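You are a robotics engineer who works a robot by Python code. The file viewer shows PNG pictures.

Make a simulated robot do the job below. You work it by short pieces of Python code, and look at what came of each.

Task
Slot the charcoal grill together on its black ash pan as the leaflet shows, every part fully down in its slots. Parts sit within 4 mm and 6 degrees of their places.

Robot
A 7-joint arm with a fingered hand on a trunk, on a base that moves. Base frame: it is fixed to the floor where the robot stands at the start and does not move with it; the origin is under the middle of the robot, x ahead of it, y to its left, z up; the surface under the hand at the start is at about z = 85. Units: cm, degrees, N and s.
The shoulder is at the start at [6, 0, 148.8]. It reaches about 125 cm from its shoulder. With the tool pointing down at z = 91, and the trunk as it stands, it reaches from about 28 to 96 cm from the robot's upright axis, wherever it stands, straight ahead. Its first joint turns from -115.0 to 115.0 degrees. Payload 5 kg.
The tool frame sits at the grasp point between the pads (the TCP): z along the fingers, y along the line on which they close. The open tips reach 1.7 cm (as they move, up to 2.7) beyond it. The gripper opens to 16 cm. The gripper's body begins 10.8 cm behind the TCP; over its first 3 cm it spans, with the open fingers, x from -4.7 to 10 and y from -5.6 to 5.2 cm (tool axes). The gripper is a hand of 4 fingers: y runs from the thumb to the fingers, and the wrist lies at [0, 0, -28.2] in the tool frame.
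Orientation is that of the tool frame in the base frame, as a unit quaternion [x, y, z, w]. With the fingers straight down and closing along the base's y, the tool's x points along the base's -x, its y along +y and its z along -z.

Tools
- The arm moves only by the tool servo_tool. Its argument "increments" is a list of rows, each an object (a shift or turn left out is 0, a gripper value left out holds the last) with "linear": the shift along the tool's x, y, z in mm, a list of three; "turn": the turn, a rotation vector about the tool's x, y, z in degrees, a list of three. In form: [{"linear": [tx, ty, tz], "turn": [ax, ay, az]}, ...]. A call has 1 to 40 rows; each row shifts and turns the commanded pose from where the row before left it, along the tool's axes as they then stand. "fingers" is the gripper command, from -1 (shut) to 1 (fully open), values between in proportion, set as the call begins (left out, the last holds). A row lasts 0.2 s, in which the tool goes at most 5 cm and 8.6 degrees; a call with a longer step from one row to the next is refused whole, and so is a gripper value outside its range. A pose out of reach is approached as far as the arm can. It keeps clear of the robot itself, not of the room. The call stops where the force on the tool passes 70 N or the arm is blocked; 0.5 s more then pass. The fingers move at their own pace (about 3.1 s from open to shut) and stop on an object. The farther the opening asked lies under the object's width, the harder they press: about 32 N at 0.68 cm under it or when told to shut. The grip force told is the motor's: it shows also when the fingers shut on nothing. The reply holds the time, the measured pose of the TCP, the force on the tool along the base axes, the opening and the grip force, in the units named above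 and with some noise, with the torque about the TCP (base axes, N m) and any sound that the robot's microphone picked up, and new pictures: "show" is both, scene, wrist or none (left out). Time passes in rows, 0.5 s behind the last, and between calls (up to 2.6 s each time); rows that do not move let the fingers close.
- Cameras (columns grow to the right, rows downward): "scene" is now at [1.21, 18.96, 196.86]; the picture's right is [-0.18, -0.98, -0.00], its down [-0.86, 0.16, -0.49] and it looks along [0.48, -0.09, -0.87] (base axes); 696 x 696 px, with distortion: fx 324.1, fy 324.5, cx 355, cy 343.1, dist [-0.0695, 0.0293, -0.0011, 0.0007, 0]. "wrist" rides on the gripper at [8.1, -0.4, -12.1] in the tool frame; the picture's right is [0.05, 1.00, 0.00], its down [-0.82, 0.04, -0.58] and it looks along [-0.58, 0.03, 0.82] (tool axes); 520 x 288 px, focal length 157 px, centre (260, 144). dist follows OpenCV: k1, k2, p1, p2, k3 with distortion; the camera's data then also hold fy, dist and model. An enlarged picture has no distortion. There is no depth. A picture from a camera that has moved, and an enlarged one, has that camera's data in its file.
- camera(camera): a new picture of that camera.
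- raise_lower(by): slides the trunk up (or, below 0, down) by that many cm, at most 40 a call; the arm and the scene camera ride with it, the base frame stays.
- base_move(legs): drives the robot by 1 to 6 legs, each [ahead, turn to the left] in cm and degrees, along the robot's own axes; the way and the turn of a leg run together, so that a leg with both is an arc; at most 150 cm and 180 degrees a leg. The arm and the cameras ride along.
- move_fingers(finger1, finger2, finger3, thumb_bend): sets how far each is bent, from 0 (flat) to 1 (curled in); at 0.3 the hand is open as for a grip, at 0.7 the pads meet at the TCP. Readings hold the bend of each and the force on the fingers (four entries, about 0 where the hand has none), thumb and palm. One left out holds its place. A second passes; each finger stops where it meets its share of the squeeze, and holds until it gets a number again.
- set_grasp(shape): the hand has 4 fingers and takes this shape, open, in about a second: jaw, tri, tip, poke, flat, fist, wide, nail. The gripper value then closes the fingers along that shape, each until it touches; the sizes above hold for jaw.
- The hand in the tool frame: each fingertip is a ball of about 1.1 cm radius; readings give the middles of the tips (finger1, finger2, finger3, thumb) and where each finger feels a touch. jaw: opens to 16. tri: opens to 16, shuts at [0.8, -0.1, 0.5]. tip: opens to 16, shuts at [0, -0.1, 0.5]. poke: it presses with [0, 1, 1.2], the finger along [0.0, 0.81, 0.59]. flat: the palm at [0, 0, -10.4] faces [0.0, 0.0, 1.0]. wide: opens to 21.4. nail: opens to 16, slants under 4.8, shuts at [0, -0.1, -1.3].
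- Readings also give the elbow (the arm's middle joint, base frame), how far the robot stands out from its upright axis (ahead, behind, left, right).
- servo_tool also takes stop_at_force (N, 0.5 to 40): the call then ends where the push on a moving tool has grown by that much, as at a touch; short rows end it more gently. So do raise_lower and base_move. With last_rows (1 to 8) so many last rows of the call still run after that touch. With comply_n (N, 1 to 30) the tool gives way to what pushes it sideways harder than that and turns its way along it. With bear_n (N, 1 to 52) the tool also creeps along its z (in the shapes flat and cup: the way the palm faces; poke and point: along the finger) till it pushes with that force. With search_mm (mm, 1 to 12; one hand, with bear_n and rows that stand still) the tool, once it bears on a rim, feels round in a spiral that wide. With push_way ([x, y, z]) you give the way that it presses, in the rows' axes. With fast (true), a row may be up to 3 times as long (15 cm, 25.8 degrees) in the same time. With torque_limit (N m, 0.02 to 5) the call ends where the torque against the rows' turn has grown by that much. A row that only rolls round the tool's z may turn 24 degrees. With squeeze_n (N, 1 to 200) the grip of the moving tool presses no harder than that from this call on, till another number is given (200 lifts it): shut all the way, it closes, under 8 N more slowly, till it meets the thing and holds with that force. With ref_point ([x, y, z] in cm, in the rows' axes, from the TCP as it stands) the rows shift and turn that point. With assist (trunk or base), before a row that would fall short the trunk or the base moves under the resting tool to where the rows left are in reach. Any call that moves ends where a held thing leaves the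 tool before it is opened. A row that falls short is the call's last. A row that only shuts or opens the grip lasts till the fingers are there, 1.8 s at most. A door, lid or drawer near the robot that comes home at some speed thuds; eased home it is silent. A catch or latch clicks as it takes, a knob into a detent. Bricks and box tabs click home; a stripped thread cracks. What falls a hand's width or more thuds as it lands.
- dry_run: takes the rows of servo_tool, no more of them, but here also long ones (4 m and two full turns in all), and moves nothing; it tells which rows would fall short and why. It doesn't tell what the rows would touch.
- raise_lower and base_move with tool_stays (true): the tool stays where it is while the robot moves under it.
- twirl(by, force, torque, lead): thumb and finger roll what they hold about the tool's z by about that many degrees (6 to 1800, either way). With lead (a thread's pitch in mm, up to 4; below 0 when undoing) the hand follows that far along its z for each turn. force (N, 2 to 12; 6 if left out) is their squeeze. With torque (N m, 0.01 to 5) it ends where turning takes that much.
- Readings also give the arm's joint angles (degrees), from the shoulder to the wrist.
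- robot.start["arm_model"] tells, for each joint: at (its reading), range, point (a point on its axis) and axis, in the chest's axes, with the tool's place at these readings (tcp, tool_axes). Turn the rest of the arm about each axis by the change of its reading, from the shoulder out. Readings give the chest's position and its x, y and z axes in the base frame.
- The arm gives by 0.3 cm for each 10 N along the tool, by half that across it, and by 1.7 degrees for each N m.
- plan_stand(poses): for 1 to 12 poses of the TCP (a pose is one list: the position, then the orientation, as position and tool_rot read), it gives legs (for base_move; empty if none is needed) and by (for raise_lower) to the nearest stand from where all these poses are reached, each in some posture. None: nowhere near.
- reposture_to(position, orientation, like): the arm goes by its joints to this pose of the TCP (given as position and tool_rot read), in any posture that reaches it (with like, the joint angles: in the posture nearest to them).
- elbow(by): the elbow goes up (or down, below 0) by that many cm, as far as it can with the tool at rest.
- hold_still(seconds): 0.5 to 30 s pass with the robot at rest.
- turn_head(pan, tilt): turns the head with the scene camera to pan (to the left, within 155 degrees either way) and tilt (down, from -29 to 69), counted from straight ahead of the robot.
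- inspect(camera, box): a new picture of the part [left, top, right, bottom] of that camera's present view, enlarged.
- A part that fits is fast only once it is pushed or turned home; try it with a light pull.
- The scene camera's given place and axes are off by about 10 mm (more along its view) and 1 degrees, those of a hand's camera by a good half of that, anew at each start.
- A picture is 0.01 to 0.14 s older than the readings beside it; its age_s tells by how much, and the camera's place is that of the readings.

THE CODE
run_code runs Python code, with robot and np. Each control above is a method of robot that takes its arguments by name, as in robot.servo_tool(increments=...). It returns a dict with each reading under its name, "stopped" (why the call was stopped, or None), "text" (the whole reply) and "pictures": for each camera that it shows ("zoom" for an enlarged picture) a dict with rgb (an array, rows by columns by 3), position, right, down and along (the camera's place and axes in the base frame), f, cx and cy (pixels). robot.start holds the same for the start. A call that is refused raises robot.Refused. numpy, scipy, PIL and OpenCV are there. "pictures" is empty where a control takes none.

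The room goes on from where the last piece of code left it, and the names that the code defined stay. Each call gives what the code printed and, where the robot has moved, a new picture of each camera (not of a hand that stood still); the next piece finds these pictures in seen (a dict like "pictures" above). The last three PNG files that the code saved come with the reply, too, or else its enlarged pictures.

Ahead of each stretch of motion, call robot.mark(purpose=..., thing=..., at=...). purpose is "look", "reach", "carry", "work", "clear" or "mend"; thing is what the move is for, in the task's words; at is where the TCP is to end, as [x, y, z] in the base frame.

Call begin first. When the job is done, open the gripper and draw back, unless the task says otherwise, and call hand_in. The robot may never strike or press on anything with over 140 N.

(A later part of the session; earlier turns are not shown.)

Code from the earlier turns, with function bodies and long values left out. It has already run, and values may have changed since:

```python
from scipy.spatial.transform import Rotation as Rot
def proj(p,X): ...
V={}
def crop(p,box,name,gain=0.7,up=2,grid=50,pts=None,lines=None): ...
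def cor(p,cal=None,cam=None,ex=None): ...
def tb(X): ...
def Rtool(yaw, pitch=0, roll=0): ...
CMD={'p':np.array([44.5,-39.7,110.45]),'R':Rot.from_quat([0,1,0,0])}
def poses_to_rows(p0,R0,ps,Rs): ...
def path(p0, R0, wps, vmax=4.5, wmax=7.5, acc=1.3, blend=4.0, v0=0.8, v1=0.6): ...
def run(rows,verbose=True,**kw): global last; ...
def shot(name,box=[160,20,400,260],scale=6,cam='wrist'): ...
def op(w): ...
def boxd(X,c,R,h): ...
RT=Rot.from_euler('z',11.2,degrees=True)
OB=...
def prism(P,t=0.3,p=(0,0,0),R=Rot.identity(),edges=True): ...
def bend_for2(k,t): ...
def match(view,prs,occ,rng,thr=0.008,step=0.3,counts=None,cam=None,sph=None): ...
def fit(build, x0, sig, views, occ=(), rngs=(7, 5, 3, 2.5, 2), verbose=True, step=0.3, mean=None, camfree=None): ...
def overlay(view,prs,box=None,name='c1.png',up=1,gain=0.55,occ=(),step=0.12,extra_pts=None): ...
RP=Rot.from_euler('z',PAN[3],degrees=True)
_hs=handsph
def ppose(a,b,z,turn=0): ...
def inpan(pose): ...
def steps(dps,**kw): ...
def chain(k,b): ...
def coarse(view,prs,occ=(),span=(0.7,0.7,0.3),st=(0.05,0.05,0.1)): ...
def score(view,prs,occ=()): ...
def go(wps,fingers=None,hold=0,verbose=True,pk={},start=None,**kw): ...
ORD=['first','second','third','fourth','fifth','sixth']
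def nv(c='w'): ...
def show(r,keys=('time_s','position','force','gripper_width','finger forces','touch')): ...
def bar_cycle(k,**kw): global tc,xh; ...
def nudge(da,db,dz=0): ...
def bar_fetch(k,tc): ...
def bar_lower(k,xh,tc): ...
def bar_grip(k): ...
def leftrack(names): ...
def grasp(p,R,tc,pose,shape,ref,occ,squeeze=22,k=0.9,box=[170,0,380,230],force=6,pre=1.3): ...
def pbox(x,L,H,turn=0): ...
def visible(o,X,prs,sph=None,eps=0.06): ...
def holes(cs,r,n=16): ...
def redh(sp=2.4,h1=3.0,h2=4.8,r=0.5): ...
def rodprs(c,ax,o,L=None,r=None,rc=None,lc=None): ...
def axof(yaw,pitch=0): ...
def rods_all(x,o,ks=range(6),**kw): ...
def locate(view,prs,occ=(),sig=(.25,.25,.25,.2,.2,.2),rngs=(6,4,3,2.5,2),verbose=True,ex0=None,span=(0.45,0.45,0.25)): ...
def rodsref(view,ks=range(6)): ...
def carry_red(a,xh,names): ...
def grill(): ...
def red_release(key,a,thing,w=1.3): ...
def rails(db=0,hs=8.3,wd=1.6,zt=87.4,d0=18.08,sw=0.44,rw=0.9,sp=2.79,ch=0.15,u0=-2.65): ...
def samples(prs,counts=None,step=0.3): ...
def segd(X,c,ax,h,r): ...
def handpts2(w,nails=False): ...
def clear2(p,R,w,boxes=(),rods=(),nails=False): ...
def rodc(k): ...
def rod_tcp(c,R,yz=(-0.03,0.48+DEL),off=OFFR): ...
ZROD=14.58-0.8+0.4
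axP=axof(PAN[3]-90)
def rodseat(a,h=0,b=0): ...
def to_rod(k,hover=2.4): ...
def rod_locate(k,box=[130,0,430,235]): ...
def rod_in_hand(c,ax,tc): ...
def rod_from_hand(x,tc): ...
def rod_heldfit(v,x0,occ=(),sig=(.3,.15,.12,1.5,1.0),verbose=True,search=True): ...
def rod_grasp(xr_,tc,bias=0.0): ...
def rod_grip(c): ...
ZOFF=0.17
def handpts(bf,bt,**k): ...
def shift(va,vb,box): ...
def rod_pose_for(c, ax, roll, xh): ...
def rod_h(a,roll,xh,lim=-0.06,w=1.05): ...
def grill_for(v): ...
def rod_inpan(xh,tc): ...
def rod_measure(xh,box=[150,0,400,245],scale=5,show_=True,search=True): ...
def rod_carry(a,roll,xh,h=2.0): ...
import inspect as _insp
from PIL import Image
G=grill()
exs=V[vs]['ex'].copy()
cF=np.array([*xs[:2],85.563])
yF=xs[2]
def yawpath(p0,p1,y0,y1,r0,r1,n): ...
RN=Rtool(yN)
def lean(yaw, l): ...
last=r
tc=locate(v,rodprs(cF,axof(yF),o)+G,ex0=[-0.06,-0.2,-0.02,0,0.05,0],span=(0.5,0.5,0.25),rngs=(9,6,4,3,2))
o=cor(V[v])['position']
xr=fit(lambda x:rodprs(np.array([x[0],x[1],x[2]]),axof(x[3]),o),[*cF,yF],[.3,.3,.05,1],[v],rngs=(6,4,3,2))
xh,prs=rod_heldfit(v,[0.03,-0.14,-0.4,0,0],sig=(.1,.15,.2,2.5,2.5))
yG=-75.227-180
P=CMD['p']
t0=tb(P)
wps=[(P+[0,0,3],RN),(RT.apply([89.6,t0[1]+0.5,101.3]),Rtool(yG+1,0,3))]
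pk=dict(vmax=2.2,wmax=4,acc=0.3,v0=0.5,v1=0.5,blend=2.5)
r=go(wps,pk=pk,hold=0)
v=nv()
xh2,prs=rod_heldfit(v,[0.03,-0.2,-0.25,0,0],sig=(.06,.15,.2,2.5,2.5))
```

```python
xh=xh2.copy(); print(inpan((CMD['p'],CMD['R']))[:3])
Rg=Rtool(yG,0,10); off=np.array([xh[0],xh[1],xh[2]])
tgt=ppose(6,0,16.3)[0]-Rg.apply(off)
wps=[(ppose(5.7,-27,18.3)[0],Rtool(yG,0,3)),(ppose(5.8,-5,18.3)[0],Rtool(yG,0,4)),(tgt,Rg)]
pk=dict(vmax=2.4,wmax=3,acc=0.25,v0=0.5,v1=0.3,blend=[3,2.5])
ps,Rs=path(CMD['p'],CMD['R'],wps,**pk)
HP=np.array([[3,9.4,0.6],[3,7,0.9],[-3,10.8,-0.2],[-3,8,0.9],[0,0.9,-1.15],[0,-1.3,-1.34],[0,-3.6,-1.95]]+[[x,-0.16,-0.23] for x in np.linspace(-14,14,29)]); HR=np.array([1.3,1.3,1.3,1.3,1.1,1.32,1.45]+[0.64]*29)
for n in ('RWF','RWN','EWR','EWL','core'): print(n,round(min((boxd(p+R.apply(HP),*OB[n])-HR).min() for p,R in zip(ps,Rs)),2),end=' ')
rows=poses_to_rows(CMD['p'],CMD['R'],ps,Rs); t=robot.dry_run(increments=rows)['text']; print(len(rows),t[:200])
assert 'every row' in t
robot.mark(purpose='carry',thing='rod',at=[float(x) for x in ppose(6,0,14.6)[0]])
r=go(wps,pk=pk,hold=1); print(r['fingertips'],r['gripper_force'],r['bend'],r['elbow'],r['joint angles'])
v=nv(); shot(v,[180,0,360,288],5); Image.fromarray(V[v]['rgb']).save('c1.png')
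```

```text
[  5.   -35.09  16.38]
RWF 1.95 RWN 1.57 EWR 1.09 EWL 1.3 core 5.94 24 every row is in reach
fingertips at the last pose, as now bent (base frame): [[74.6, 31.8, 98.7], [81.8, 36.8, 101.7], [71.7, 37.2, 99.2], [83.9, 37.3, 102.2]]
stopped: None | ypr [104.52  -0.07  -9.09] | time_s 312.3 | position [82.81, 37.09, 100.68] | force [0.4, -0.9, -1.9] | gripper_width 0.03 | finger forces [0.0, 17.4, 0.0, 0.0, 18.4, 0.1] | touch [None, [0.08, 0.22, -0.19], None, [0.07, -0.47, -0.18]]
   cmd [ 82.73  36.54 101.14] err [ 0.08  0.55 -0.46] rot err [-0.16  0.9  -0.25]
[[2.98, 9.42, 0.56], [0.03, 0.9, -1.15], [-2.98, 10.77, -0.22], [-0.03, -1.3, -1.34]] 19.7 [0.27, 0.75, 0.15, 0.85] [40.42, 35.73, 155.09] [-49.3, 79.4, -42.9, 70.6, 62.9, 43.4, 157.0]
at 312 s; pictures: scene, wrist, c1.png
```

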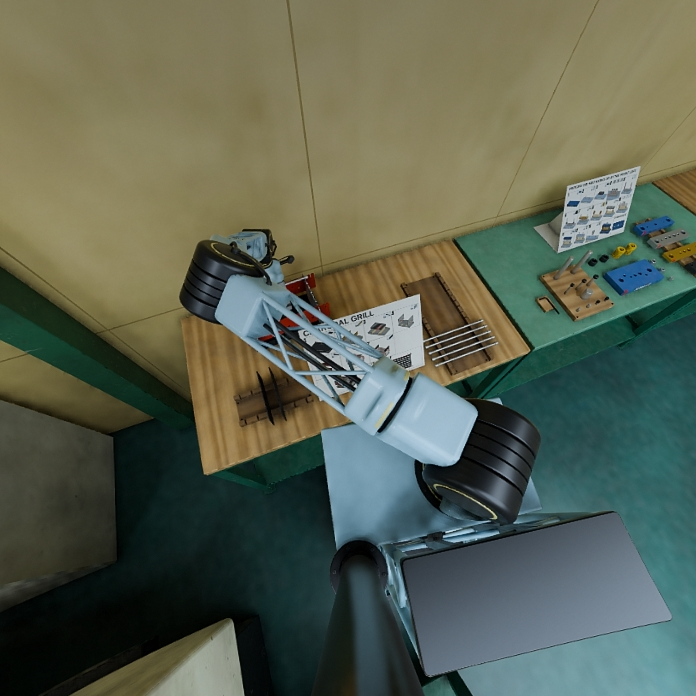

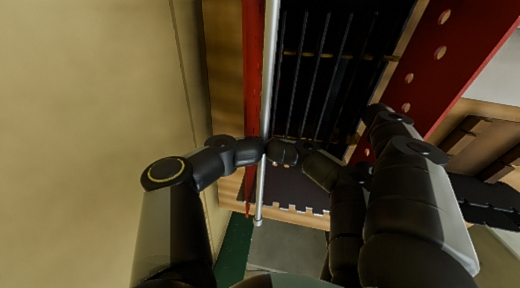

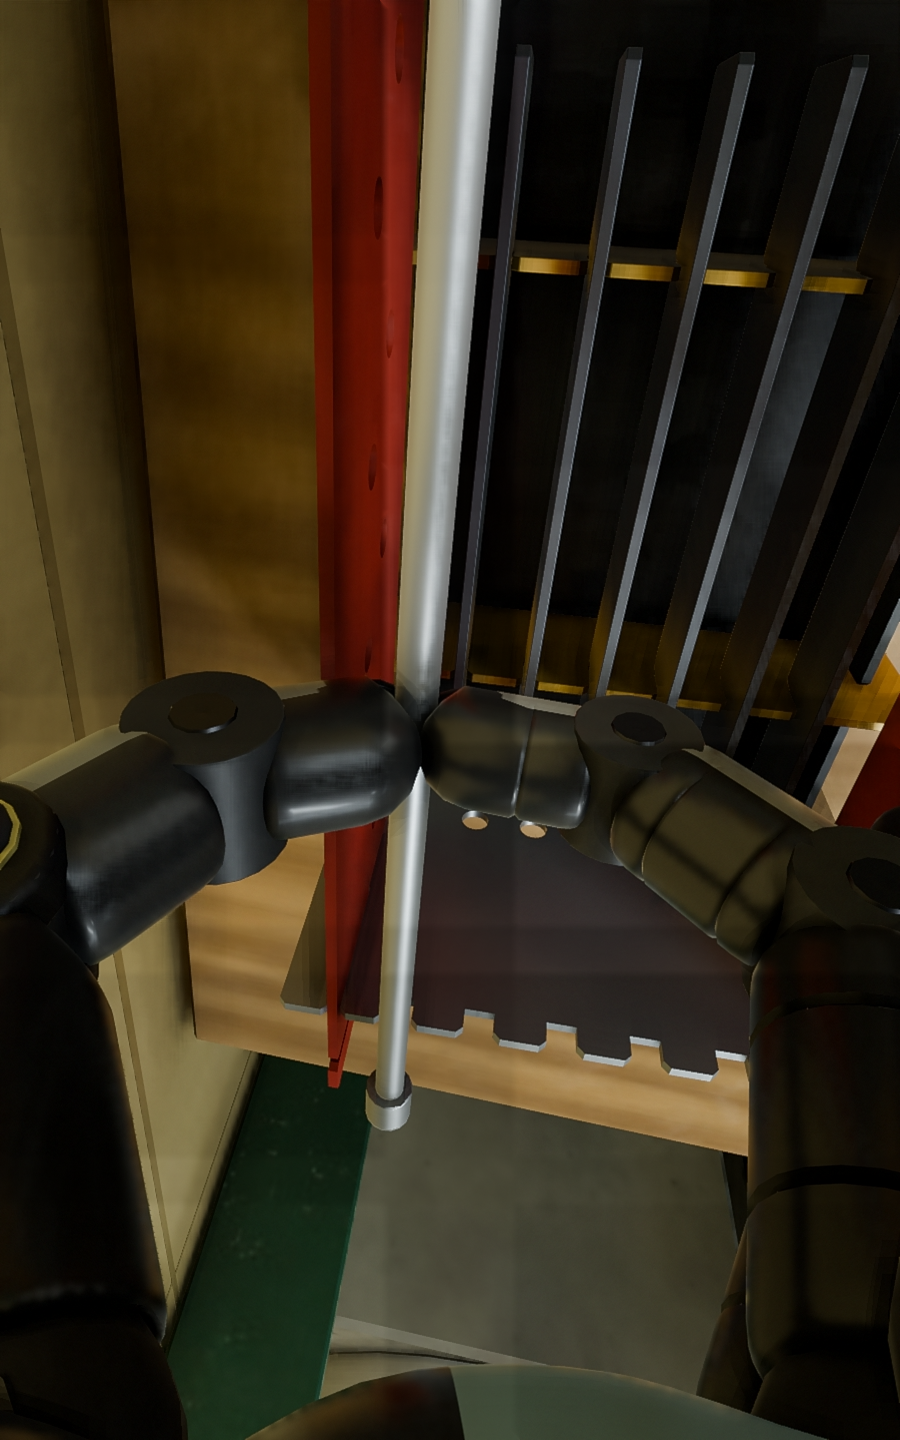

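```python
V[v]['ex']=np.array([-0.1,-0.15,-0.02,0,0.05,0])
xh3,prs=rod_heldfit(v,xh,sig=(.05,.15,.1,2.5,1.0))
tc=locate(v,G,occ=prs,ex0=[-0.1,-0.15,-0.02,0,0.05,0],span=(0.6,0.6,0.4))
xh3,prs=rod_heldfit(v,xh3,sig=(.05,.15,.1,2.5,1.0),search=False)
print('rod in pan',rod_inpan(xh3,tc))
overlay(v,G+prs,box=[200,0,900,1200],up=0.9,name='c1.png')
vs=nv('s'); shot(vs,[255,250,345,335],6,'scene'); V[vs]['ex']=exs.copy()
so=cor(V[vs])['position']
overlay(vs,G+rodprs(*rod_from_hand(xh3,tc),so),box=[0,0,540,510],up=2.4,name='c2.png',gain=0.7)
```

```text
n {'w85': 157} med|r| 0.13 x [0.042, -0.165, -0.132, -0.071, -0.031] sd [0.049, 0.004, 0.048, 0.024, 0.229]
  rod scores [0.97, 0.97, 0.97, 0.97]
n {'w85': 1636} med|r| 0.36 x [-0.01, -0.104, -0.073, 0.02, 0.244, 0.11] sd [0.011, 0.016, 0.011, 0.038, 0.029, 0.013]
  score 0.85 tcp [ 82.55  36.91 100.78] [104.52  -0.15  -9.03] tcp-cmd [-0.18  0.37 -0.35]
n {'w85': 157} med|r| 0.11 x [0.047, -0.167, -0.156, -0.077, -0.126] sd [0.049, 0.004, 0.047, 0.024, 0.227]
  rod scores [0.97]
rod in pan (array([5.91, 0.39, 1.87]), array([ 5.96, 12.89,  1.87]), array([  5.87, -12.11,   1.86]))
at 312 s; pictures: c1.png, c2.png
```

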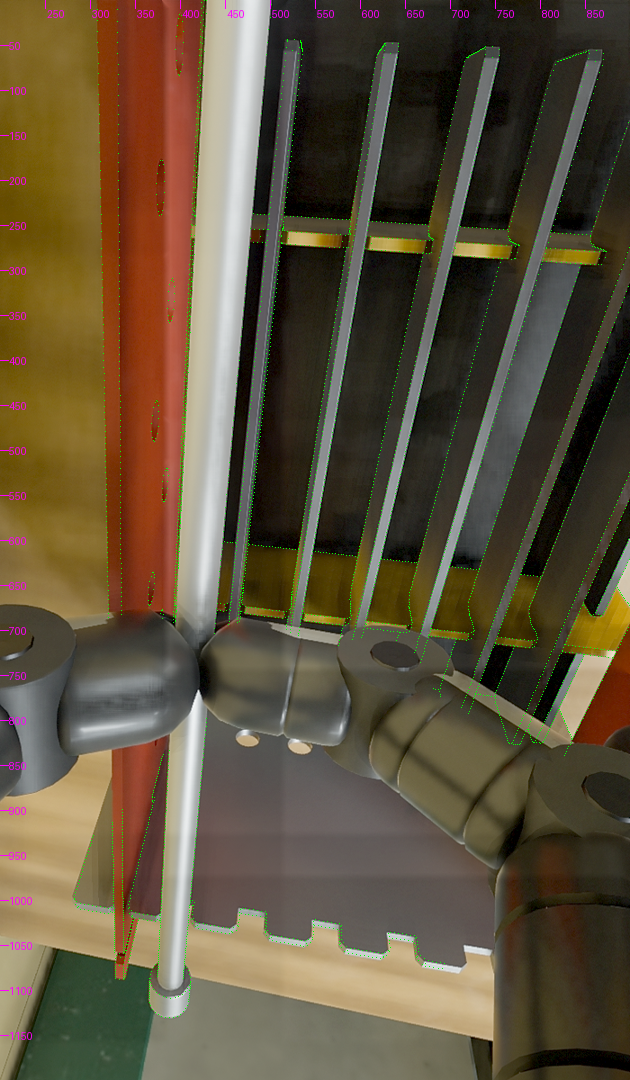

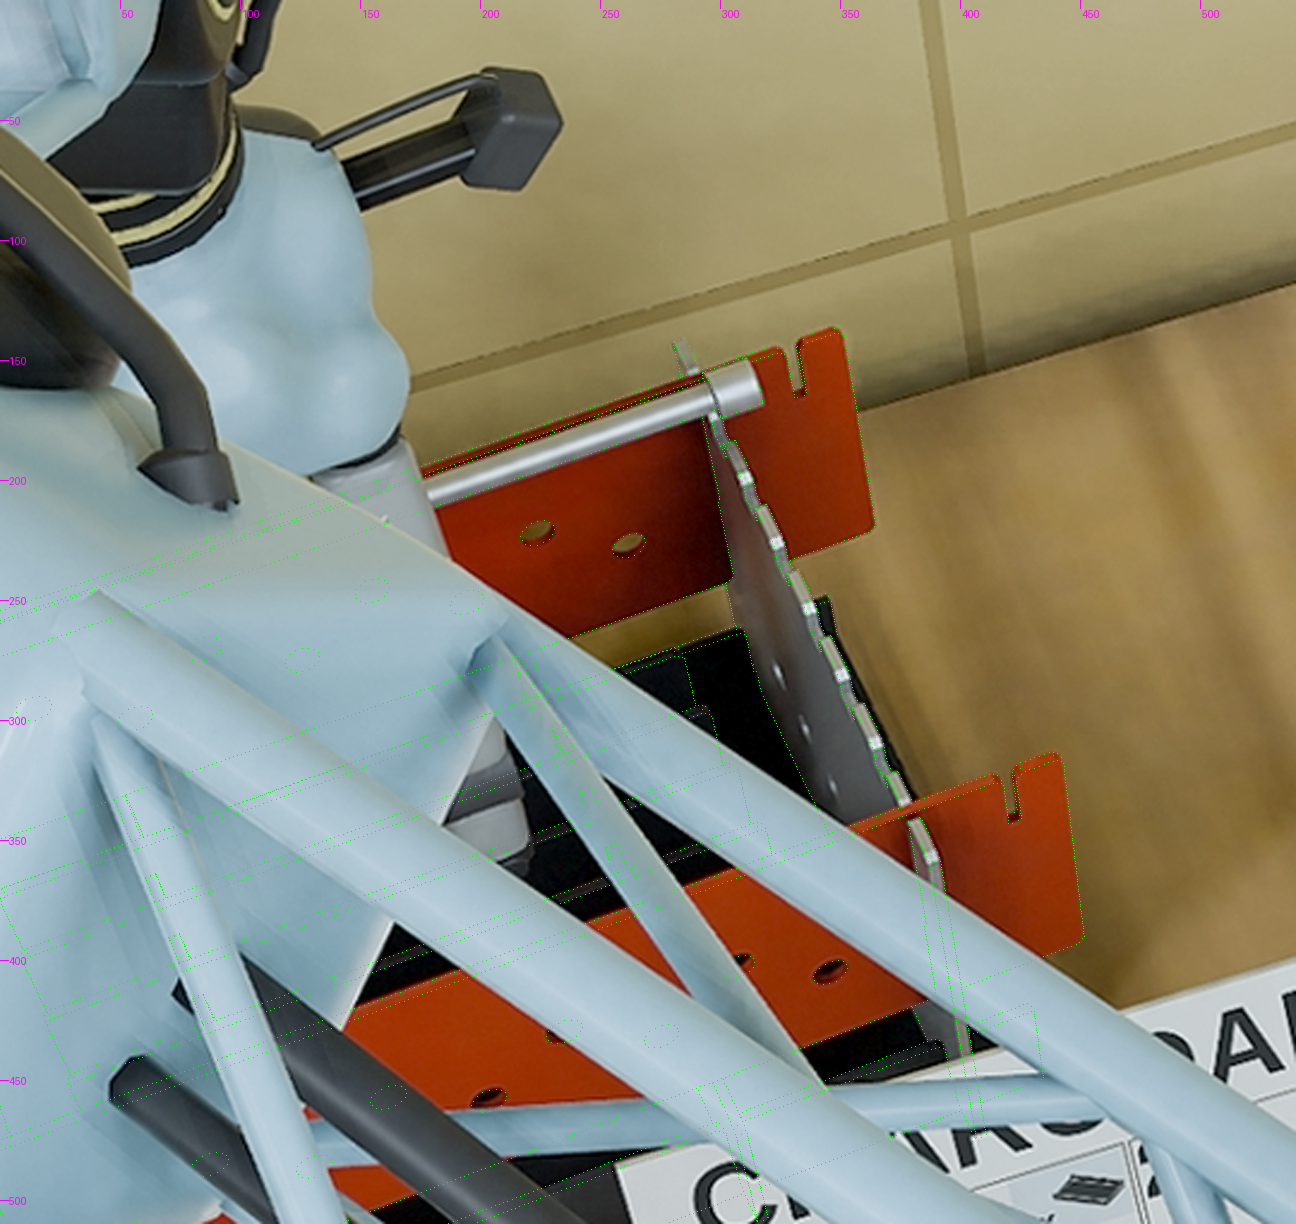

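```python
print(ORD)
for n in ('EWR','EWL','RWF','RWN'): print(n,inpan(OB[n][:2]))
```

```text
['first', 'second', 'third', 'fourth', 'fifth', 'sixth']
EWR [ -0.01 -12.49   7.56  -0.13  -0.11  -0.01]
EWL [ 0.01 12.48  7.52  0.01 -0.07 -0.03]
RWF [  7.9   -0.03  10.3  -90.08   0.1   -0.14]
RWN [ -7.84  -0.02  10.3  -89.95   0.05   0.07]
at 312 s; pictures: none, as the robot has not moved
```

```python
def handsph(view,pad=0.0):
    if V[view]['cam']=='wrist': return _hs(view,pad)
    rd=V[view].get('rd')
    if rd is None: return None
    p=np.array(rd['position']); R=Rot.from_quat(rd['tool_rot']); sh=np.array(rd['chest position'])+[6,0,0]; el=np.array(rd['elbow']); wr=p+R.apply([0,0,-28.2])
    P=[];Rr=[]
    for A,B,r0,r1,n in ((sh,el,7.5,7.0,24),(el,wr,7.5,6,20),(wr,p+R.apply([0,0,-8]),6,5.3,10),(p+R.apply([4,0,-13]),p+R.apply([9,0,-13]),2,2.2,4)):
        for t in np.linspace(0,1,n): P.append(A+(B-A)*t); Rr.append(r0+(r1-r0)*t)
    for i,t in enumerate(rd['fingertips']):
        k='t' if i==3 else 'f'; C=chain(k,bend_for2(k,t)); C=C+np.outer([0,0.2,0.7,1],np.array(t[1:])-C[-1])
        for j in range(3):
            for s_ in np.linspace(0,1,4): q=C[j]+(C[j+1]-C[j])*s_; P.append(p+R.apply([t[0],q[0],q[1]])); Rr.append(1.9)
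    return np.array(P),np.array(Rr)
lp,lR_,lh=OB['leaf']
LEAFP=prism(np.array([(-lh[1]-1,-lh[0]-1),(lh[1]+1,-lh[0]-1),(lh[1]+1,lh[0]+1),(-lh[1]-1,lh[0]+1)]),0.7,lp,Rot.from_matrix(np.stack([lR_.apply([0,1,0]),lR_.apply([0,0,1]),lR_.apply([1,0,0])],1)),edges=False)
def rodpan(x):  # a at middle, b, height over seat, a(left)-a(right) /2, z(left)-z(right) /2
    c=ppose(x[0],x[1],ZROD+x[2])[0]; ax=RP.apply([x[3],12.5,x[4]]); return c,ax/np.linalg.norm(ax)
def rodjoint(views,x0,sig=(.3,.3,.3,.3,.3),occ=None,rngs=(5,3,2,2),mean=None,verbose=True):
    x=np.array(x0,float); mean=x.copy() if mean is None else np.array(mean,float); sig=np.array(sig,float); cm={u:cor(V[u]) for u in views}; SP={u:handsph(u) for u in views}
    bld=lambda x,u:rodprs(*rodpan(x),cm[u]['position'])
    for rng in rngs:
        M={u:match(u,bld(x,u),(occ[u] if occ else [])+([LEAFP] if V[u]['cam']=='scene' else []),rng if V[u]['cam']=='wrist' else max(2,rng*0.7),step=0.12,cam=cm[u],sph=SP[u]) for u in views}
        res=lambda x:np.concatenate([((proj(cm[u],samples(bld(x,u),M[u][4])[0][M[u][0]])-M[u][1])*M[u][2]).sum(1)*M[u][3]*(1 if V[u]['cam']=='wrist' else 2) for u in views if len(M[u][0])])
        for it in range(3):
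            r0=res(x); J=np.stack([(res(x+np.eye(5)[i]*1e-3)-r0)/1e-3 for i in range(5)],1); wt=1/(1+(r0/max(.8,rng/4))**2)
            A=np.vstack([J*np.sqrt(wt)[:,None]/2.5,np.diag(1/sig)]); x=x+np.linalg.lstsq(A,np.concatenate([-r0*np.sqrt(wt)/2.5,(mean-x)/sig]),rcond=None)[0]
    if verbose: print('rod joint n',{u:len(M[u][0]) for u in views},'med %.2f'%np.median(abs(res(x))),'a,b,h,da,dz',np.round(x,3).tolist(),'sd',np.round(np.sqrt(np.diag(np.linalg.inv(A.T@A))),3).tolist())
    return x
def sceneshot(box=[225,262,340,350]):
    u=nv('s'); shot(u,box,6,'scene'); V[u]['ex']=exs.copy(); Gs=grill_for(u)
    d,sc=coarse(u,Gs,[LEAFP],span=(0.4,0.4,0.001),st=(0.05,0.05,1)); V[u]['ex'][:3]-=d
    fit(lambda x:Gs,[],[],[u],occ=[LEAFP],rngs=(3,2,2),camfree=[.4,.4,.02,.01,.01,.05]); return u
def x5(xh,tc):
    c,l,r_=rod_inpan(xh,tc); return np.array([c[0],c[1],c[2],(l[0]-r_[0])/2,(l[2]-r_[2])/2])
vs=sceneshot([255,255,345,335])
xj=rodjoint([v,vs],x5(xh3,tc)); print(x5(xh3,tc))
xjs=rodjoint([vs],x5(xh3,tc),sig=(.02,.3,.3,.02,.02))
overlay(vs,G+rodprs(*rodpan(xj),cor(V[vs])['position']),box=[150,70,400,260],up=5,name='c2.png',gain=0.7,occ=[LEAFP])
```

```text
n {'s87': 250} med|r| 0.25 x [0.106, -0.018, 0.001, 0.0, -0.0, -0.009] sd [0.039, 0.071, 0.02, 0.01, 0.01, 0.047]
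rod joint n {'w85': 387, 's87': 130} med 0.11 a,b,h,da,dz [5.91, 0.337, 1.874, 0.043, 0.014] sd [0.003, 0.017, 0.012, 0.005, 0.014]
[5.91 0.39 1.87 0.04 0.  ]
rod joint n {'s87': 130} med 0.14 a,b,h,da,dz [5.912, 0.338, 1.865, 0.045, 0.003] sd [0.02, 0.018, 0.037, 0.019, 0.02]
at 312 s; pictures: c2.png
```

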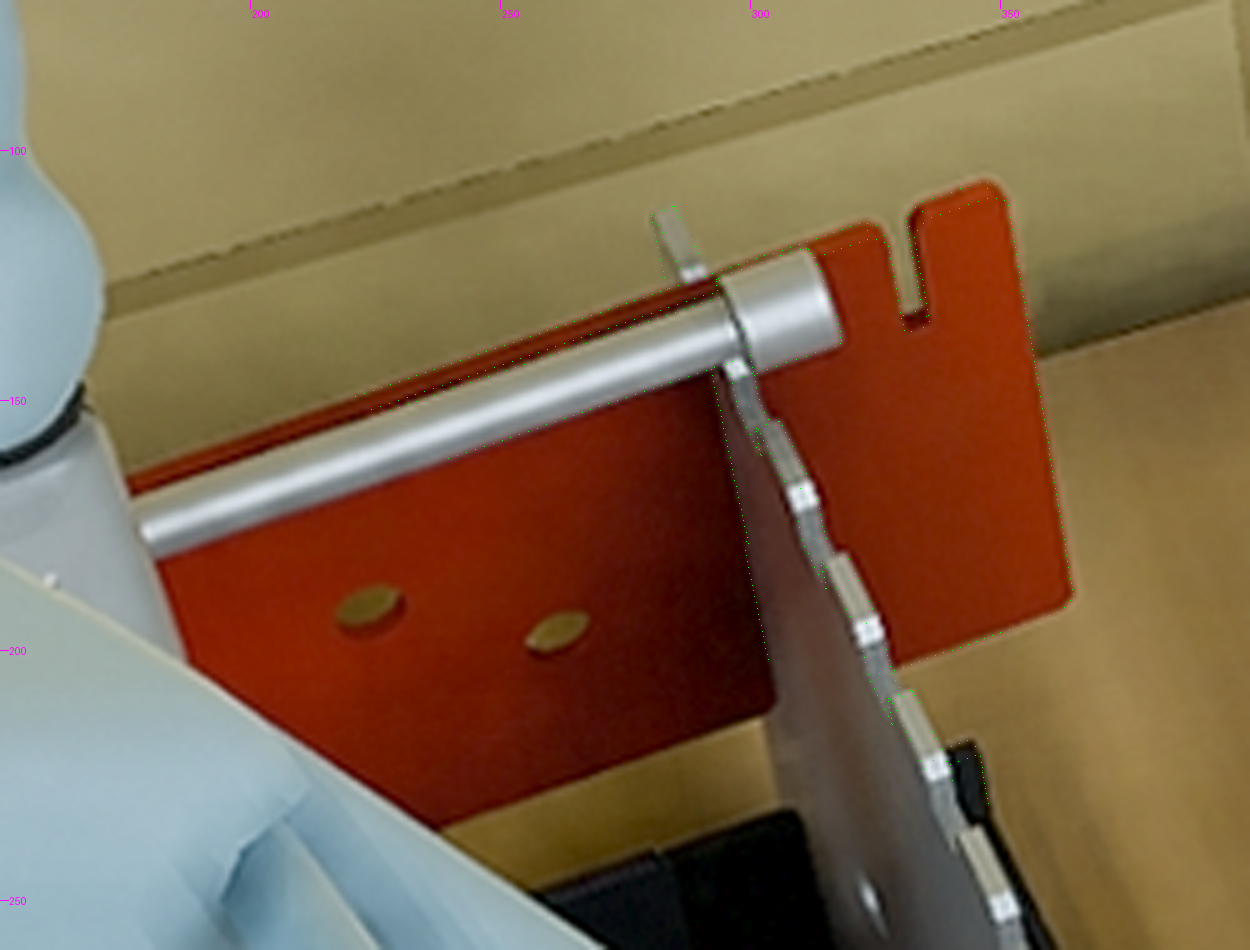

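```python
def rod_adjust(xj,a,h,kb=1.0,ka=1.0,rot=True,n=3,force=3):
    c,ax=rodpan(xj); d=RP.apply([(a-xj[0])*ka,-xj[1]*kb,h-xj[2]]); dR=Rot.identity()
    if rot: dR=Rot.from_rotvec(RP.apply([-xj[4]/12.5*0.7,0,xj[3]/12.5*0.9]))
    p1=CMD['p']+d; R1=dR*CMD['R']; dl=d.copy(); dl[2]*=0.5
    return go([(CMD['p']+dl,R1),(p1,R1)],pk=dict(vmax=0.4,acc=0.15,v0=0.3,v1=0.2,blend=0.15),stop_at_force=force)
def rod_look(xh,ex0,box=[200,0,340,250],sbox=[255,262,335,325],sigx=.05):
    v=nv(); shot(v,box,5); V[v]['ex']=np.array(ex0,float); Gw=grill_for(v)
    xh,prs=rod_heldfit(v,xh,sig=(sigx,.15,.1,2.5,1.0),verbose=False)
    tc=locate(v,Gw,occ=prs,ex0=ex0,span=(0.5,0.5,0.33))
    xh,prs=rod_heldfit(v,xh,sig=(sigx,.15,.1,2.5,1.0),search=False,verbose=False); print('in hand',xh,'wrist only',x5(xh,tc))
    vs=sceneshot(sbox); xj=rodjoint([v,vs],x5(xh,tc),occ={v:Gw,vs:grill_for(vs)})
    return v,vs,xh,tc,xj
def rod_show(v,vs,xj,up=3):
    a=rodpan(xj); w=cor(V[v]); e=proj(w,a[0]+np.outer([-12.5,12.5],a[1])); e=e[e[:,1].argmax()]
    I1=overlay(v,grill_for(v)+rodprs(*a,w['position']),box=[max(0,e[0]-130),e[1]-130,e[0]+130,min(e[1]+110,w['rgb'].shape[0])],up=3,name=None,gain=0.55)
    I2=overlay(vs,grill_for(vs)+rodprs(*a,cor(V[vs])['position']),box=[0,0,V[vs]['rgb'].shape[1],V[vs]['rgb'].shape[0]],up=1.9,name=None,gain=0.7,occ=[LEAFP])
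    I=Image.new('RGB',(I1.width+I2.width,max(I1.height,I2.height))); I.paste(I1,(0,0)); I.paste(I2,(I1.width,0)); I.save('c1.png')
r=rod_adjust(xj,6,1.2)
v,vs,xh,tc,xj=rod_look(xh3,V[v]['ex']); rod_show(v,vs,xj)
```

```text
stopped: None | ypr [104.82   0.14  -9.22] | time_s 313.3 | position [82.84, 36.69, 99.96] | force [0.9, -0.2, -1.6] | gripper_width 0.03 | finger forces [0.0, 17.4, 0.0, 0.1, 18.4, 0.0] | touch [None, [0.03, 0.22, -0.21], None, [-0.02, -0.51, -0.21]]
   cmd [ 82.91  36.24 100.46] err [-0.07  0.45 -0.5 ] rot err [-0.29  0.73 -0.13]
n {'w88': 1258} med|r| 0.39 x [0.096, -0.172, -0.088, 0.123, 0.337, 0.083] sd [0.013, 0.017, 0.014, 0.044, 0.035, 0.015]
  score 0.85 tcp [ 82.77  36.59 100.02] [104.73  -0.1   -9.14] tcp-cmd [-0.13  0.36 -0.45]
in hand [ 0.06 -0.17 -0.16 -0.07 -0.11] wrist only [ 6.04  0.02  1.1  -0.   -0.  ]
n {'s89': 203} med|r| 0.19 x [0.075, -0.046, 0.001, -0.0, -0.0, -0.007] sd [0.038, 0.074, 0.02, 0.01, 0.01, 0.048]
rod joint n {'w88': 387, 's89': 111} med 0.12 a,b,h,da,dz [6.039, -0.017, 1.119, -0.002, -0.01] sd [0.003, 0.017, 0.013, 0.005, 0.014]
at 313 s; pictures: scene, wrist, c1.png
```

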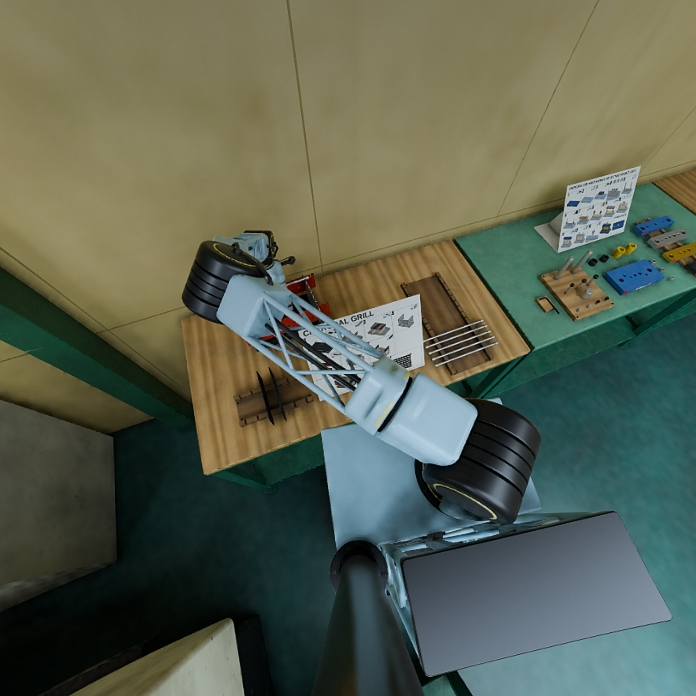

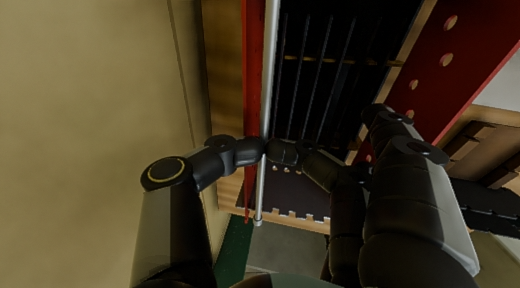

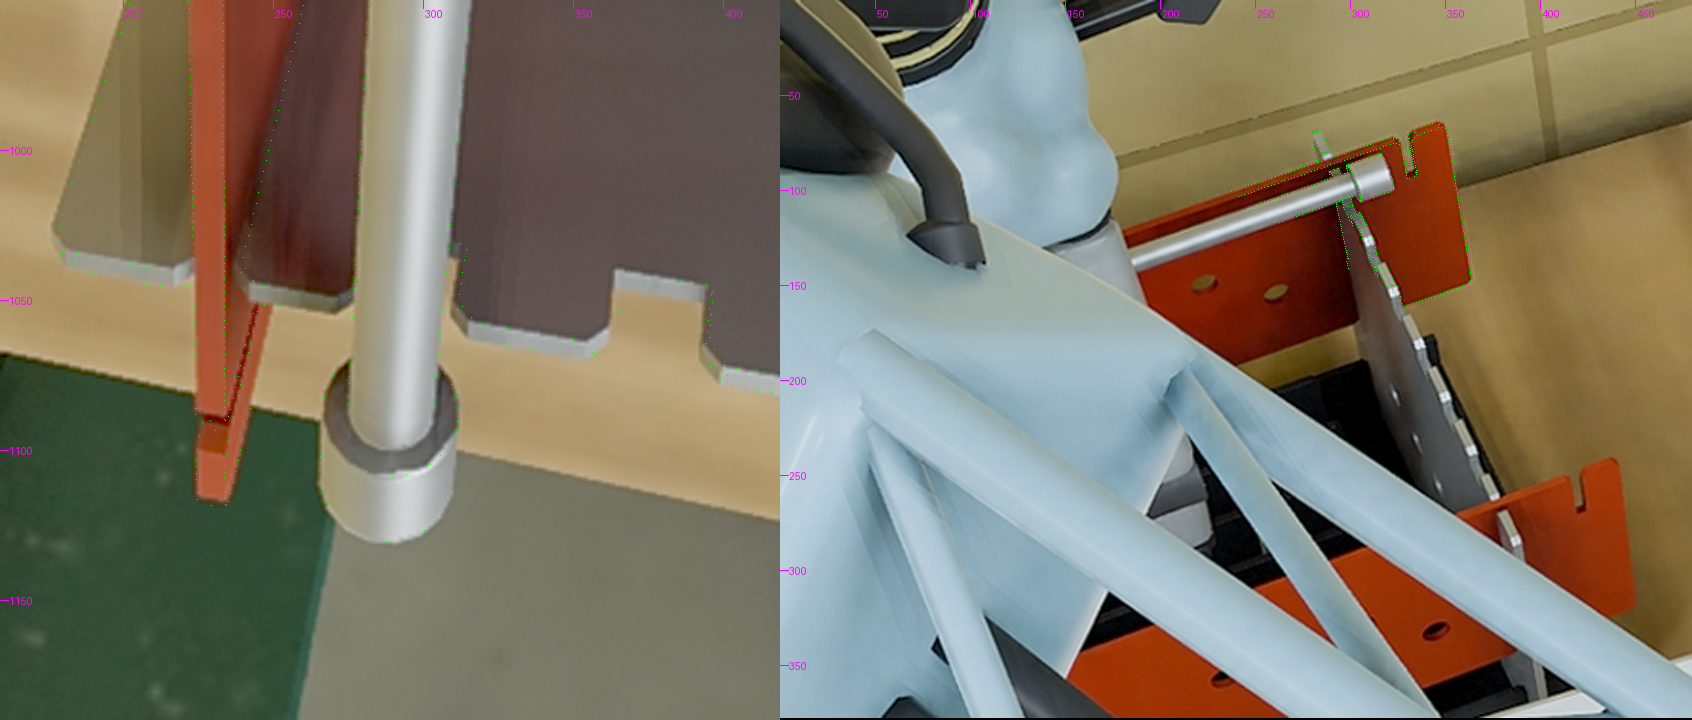

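```python
c,ax=rodpan(xj); dR=(Rtool(yG,0,2.5)*Rtool(yG,0,10).inv())
crod=CMD['p']+CMD['R'].apply([0,xh[1],xh[2]-ZOFF])
p1=crod+dR.apply(CMD['p']-crod)+RP.apply([6-xj[0],-xj[1],0.85-xj[2]])
r=go([(p1,dR*CMD['R'])],pk=dict(vmax=0.8,wmax=2.0,acc=0.3,v0=0.5,v1=0.3),stop_at_force=3)
v,vs,xh,tc,xj=rod_look(xh,V[v]['ex']); rod_show(v,vs,xj)
```

```text
stopped: None | ypr [104.79   0.32  -1.84] | time_s 314.6 | position [82.82, 36.61, 99.85] | force [-0.2, 0.4, -0.8] | gripper_width 0.03 | finger forces [0.0, 17.6, 0.0, 0.0, 18.6, 0.0] | touch [None, [0.03, 0.23, -0.18], None, [0.04, -0.49, -0.22]]
   cmd [ 82.82  36.23 100.21] err [ 0.    0.38 -0.36] rot err [-0.46  0.56 -0.17]
n {'w90': 1286} med|r| 0.28 x [0.041, -0.278, -0.034, 0.126, -0.076, 0.044] sd [0.01, 0.017, 0.013, 0.043, 0.029, 0.013]
  score 0.83 tcp [82.71 36.51 99.89] [104.71   0.29  -2.07] tcp-cmd [-0.11  0.28 -0.32]
in hand [ 0.06 -0.17 -0.21 -0.1  -0.28] wrist only [ 5.99 -0.05  1.   -0.01 -0.12]
n {'s91': 185} med|r| 0.15 x [0.058, -0.052, 0.001, -0.0, -0.0, -0.006] sd [0.039, 0.075, 0.02, 0.01, 0.01, 0.048]
rod joint n {'w90': 387, 's91': 102} med 0.13 a,b,h,da,dz [5.984, -0.086, 0.963, -0.005, -0.078] sd [0.002, 0.018, 0.013, 0.004, 0.013]
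at 315 s; pictures: scene, wrist, c1.png
```

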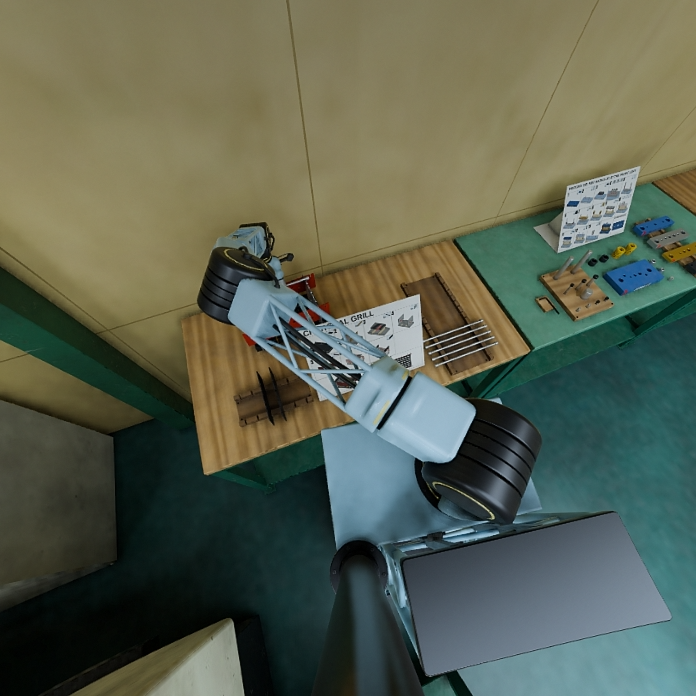

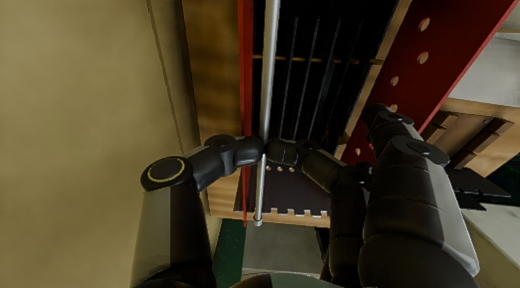

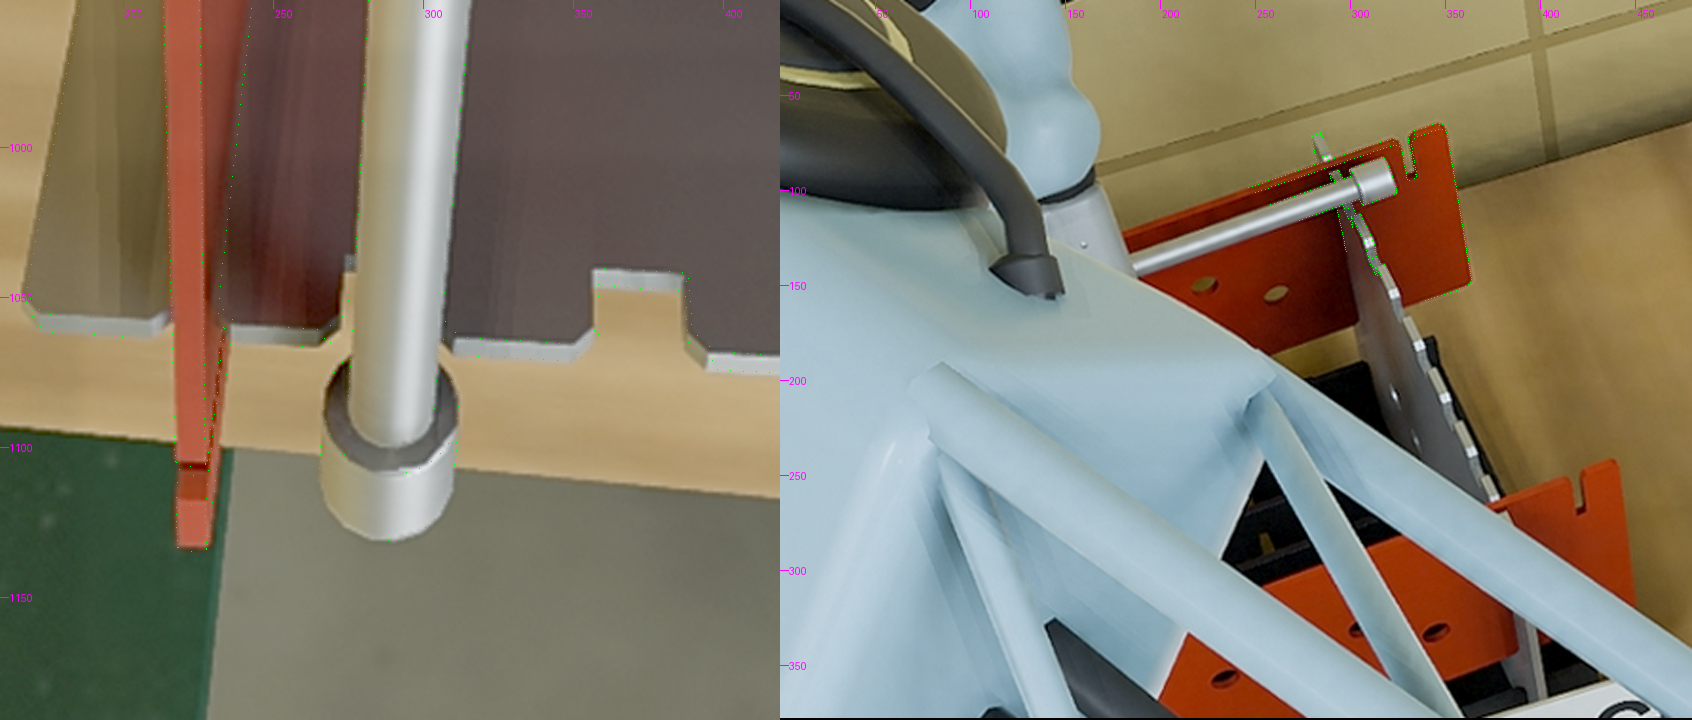

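```python
r=go([(CMD['p']+RP.apply([0.01,0.07,-0.15]),CMD['R'])],pk=dict(vmax=0.3,v0=0.3,v1=0.3),stop_at_force=3)
robot.mark(purpose='clear',thing='rod',at=[float(x) for x in CMD['p']+[0,0,4]])
r=run([{},{}],fingers=op(1.0)); print(r['fingertips'],r['bend'])
def rod_seated(a,ex0,box=[200,0,340,250],sbox=[255,262,335,325]):
    v=nv(); shot(v,box,5); Gw=grill_for(v); V[v]['ex']=np.array(ex0,float)
    tc=locate(v,Gw,occ=rodprs(rodseat(a),axP,cor(V[v])['position']),ex0=ex0,span=(0.4,0.4,0.33))
    vs=sceneshot(sbox); res=[]
    for x0 in ([a,0,0,0,0],[a,-.15,.33,0,.33],[a,.15,.33,0,-.33]):
        x=rodjoint([v,vs],x0,occ={v:Gw,vs:grill_for(vs)},rngs=(8,5,3,2),verbose=False); res.append((score(v,rodprs(*rodpan(x),cor(V[v])['position']),Gw),x))
    s_,x=max(res,key=lambda q:q[0]); x=rodjoint([v,vs],x,occ={v:Gw,vs:grill_for(vs)},rngs=(2,)); print('scores',[round(q[0],2) for q in res]); rod_show(v,vs,x); return v,vs,tc,x
v,vs,tc,xj=rod_seated(6,V[v]['ex'])
```

```text
stopped: None | ypr [104.7    0.16  -1.86] | time_s 315.2 | position [82.86, 36.6, 99.57] | force [0.1, 0.3, -1.2] | gripper_width 0.03 | finger forces [0.0, 17.7, 0.0, 0.0, 18.6, 0.0] | touch [None, [0.0, 0.16, -0.29], None, [-0.04, -0.49, -0.2]]
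   cmd [ 82.81  36.3  100.06] err [ 0.05  0.3  -0.49] rot err [-0.3   0.59 -0.26]
stopped: None | ypr [104.7    0.16  -1.86] | time_s 316.5 | position [82.86, 36.63, 99.57] | force [0.3, 0.4, 0.1] | gripper_width 1.06 | finger forces [0.1, 0.1, 0.0, 0.1, 0.0, 0.0]
[[3.06, 12.39, -1.36], [0.01, 1.58, -1.19], [-2.96, 12.27, -1.43], [0.03, -1.83, -1.42]] [0.02, 0.72, 0.03, 0.58]
n {'w92': 1290} med|r| 0.28 x [0.046, -0.148, -0.036, 0.117, 0.186, -0.023] sd [0.01, 0.017, 0.013, 0.043, 0.029, 0.013]
  score 0.82 tcp [82.74 36.58 99.65] [104.71   0.25  -1.9 ] tcp-cmd [-0.07  0.28 -0.41]
n {'s93': 205} med|r| 0.18 x [0.07, -0.046, 0.001, -0.0, -0.0, -0.008] sd [0.038, 0.074, 0.02, 0.01, 0.01, 0.048]
rod joint n {'w92': 406, 's93': 75} med 0.22 a,b,h,da,dz [6.017, 0.087, 0.156, -0.016, -0.206] sd [0.003, 0.027, 0.019, 0.005, 0.02]
scores [0.99, 0.9, 0.99]
at 317 s; pictures: scene, wrist, c1.png
```

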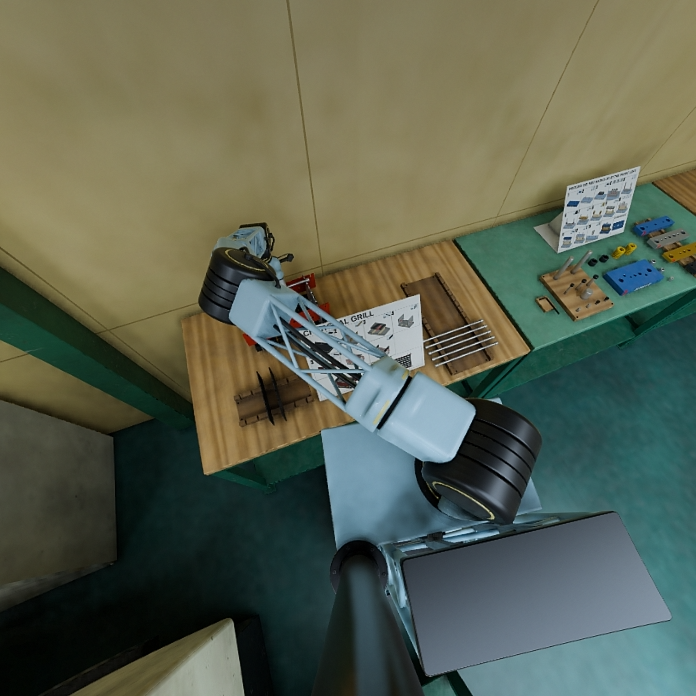

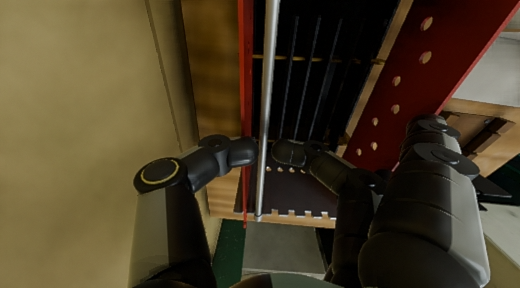

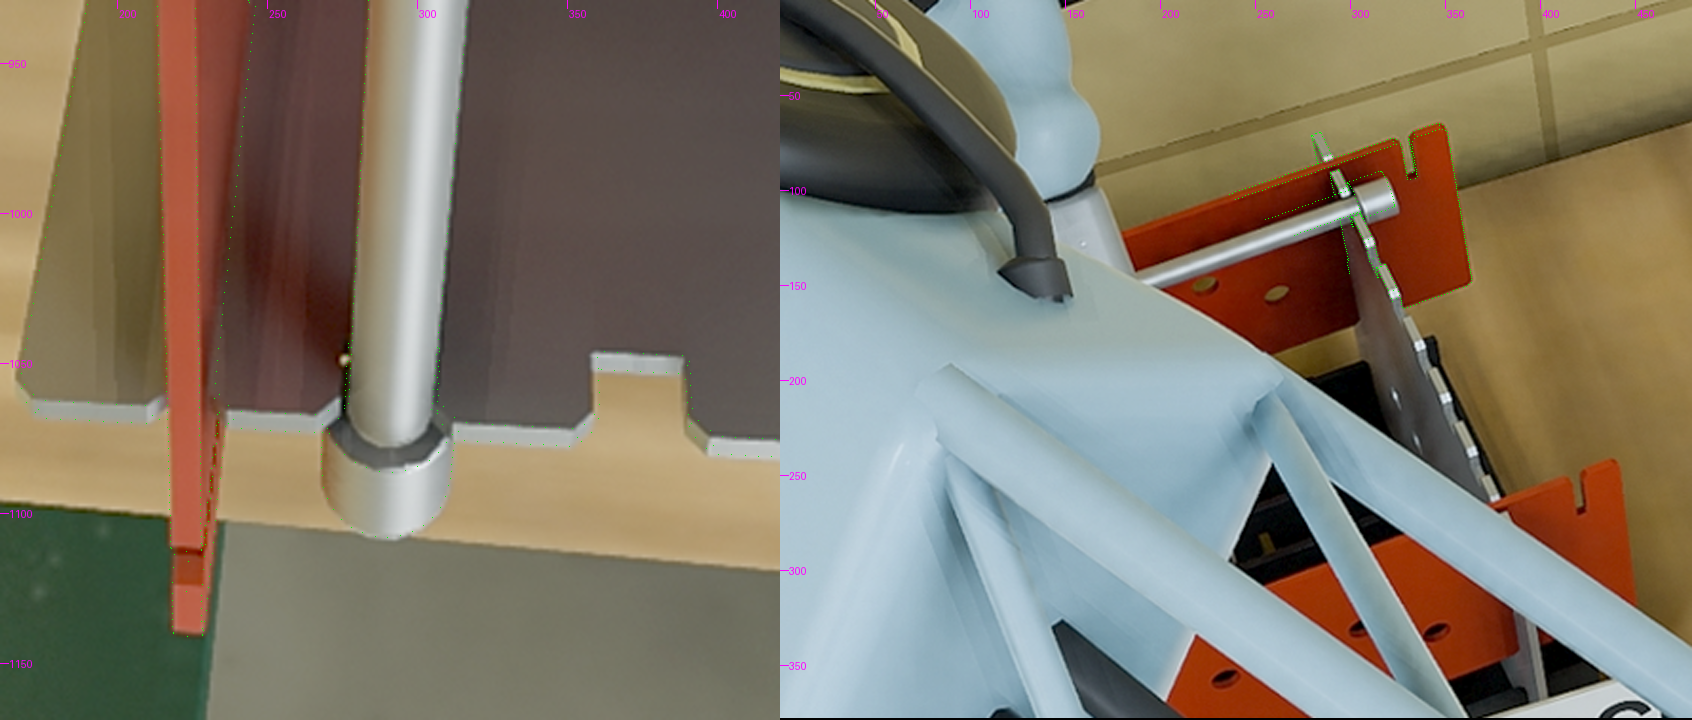

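```python
def rod_seatfit(a,v,vs):
    Gw=grill_for(v); Gs=grill_for(vs); res=[]
    for x0 in ([a,0,0,0,0],[a,-.15,.33,0,.33],[a,.15,.33,0,-.33]):
        x=rodjoint([v,vs],x0,occ={v:Gw,vs:Gs},rngs=(6,4,3,2),verbose=False)
        res.append((score(v,rodprs(*rodpan(x),cor(V[v])['position']),Gw)+score(vs,rodprs(*rodpan(x),cor(V[vs])['position']),Gs+[LEAFP]),x))
    s_,x=max(res,key=lambda q:q[0]); x=rodjoint([v,vs],x,occ={v:Gw,vs:Gs},rngs=(2,)); print('scores',[round(q[0],2) for q in res]); rod_show(v,vs,x); return x
def rod_seated(a,ex0,box=[200,0,340,250],sbox=[255,262,335,325]):
    v=nv(); shot(v,box,5); Gw=grill_for(v); V[v]['ex']=np.array(ex0,float)
    tc=locate(v,Gw,occ=rodprs(rodseat(a),axP,cor(V[v])['position']),ex0=ex0,span=(0.4,0.4,0.33))
    vs=sceneshot(sbox); return v,vs,tc,rod_seatfit(a,v,vs)
xj=rod_seatfit(6,v,vs)
```

```text
rod joint n {'w92': 406, 's93': 96} med 0.12 a,b,h,da,dz [6.013, -0.03, 0.002, -0.01, 0.005] sd [0.002, 0.018, 0.014, 0.005, 0.015]
scores [1.94, 1.84, 1.65]
at 317 s; pictures: c1.png
```

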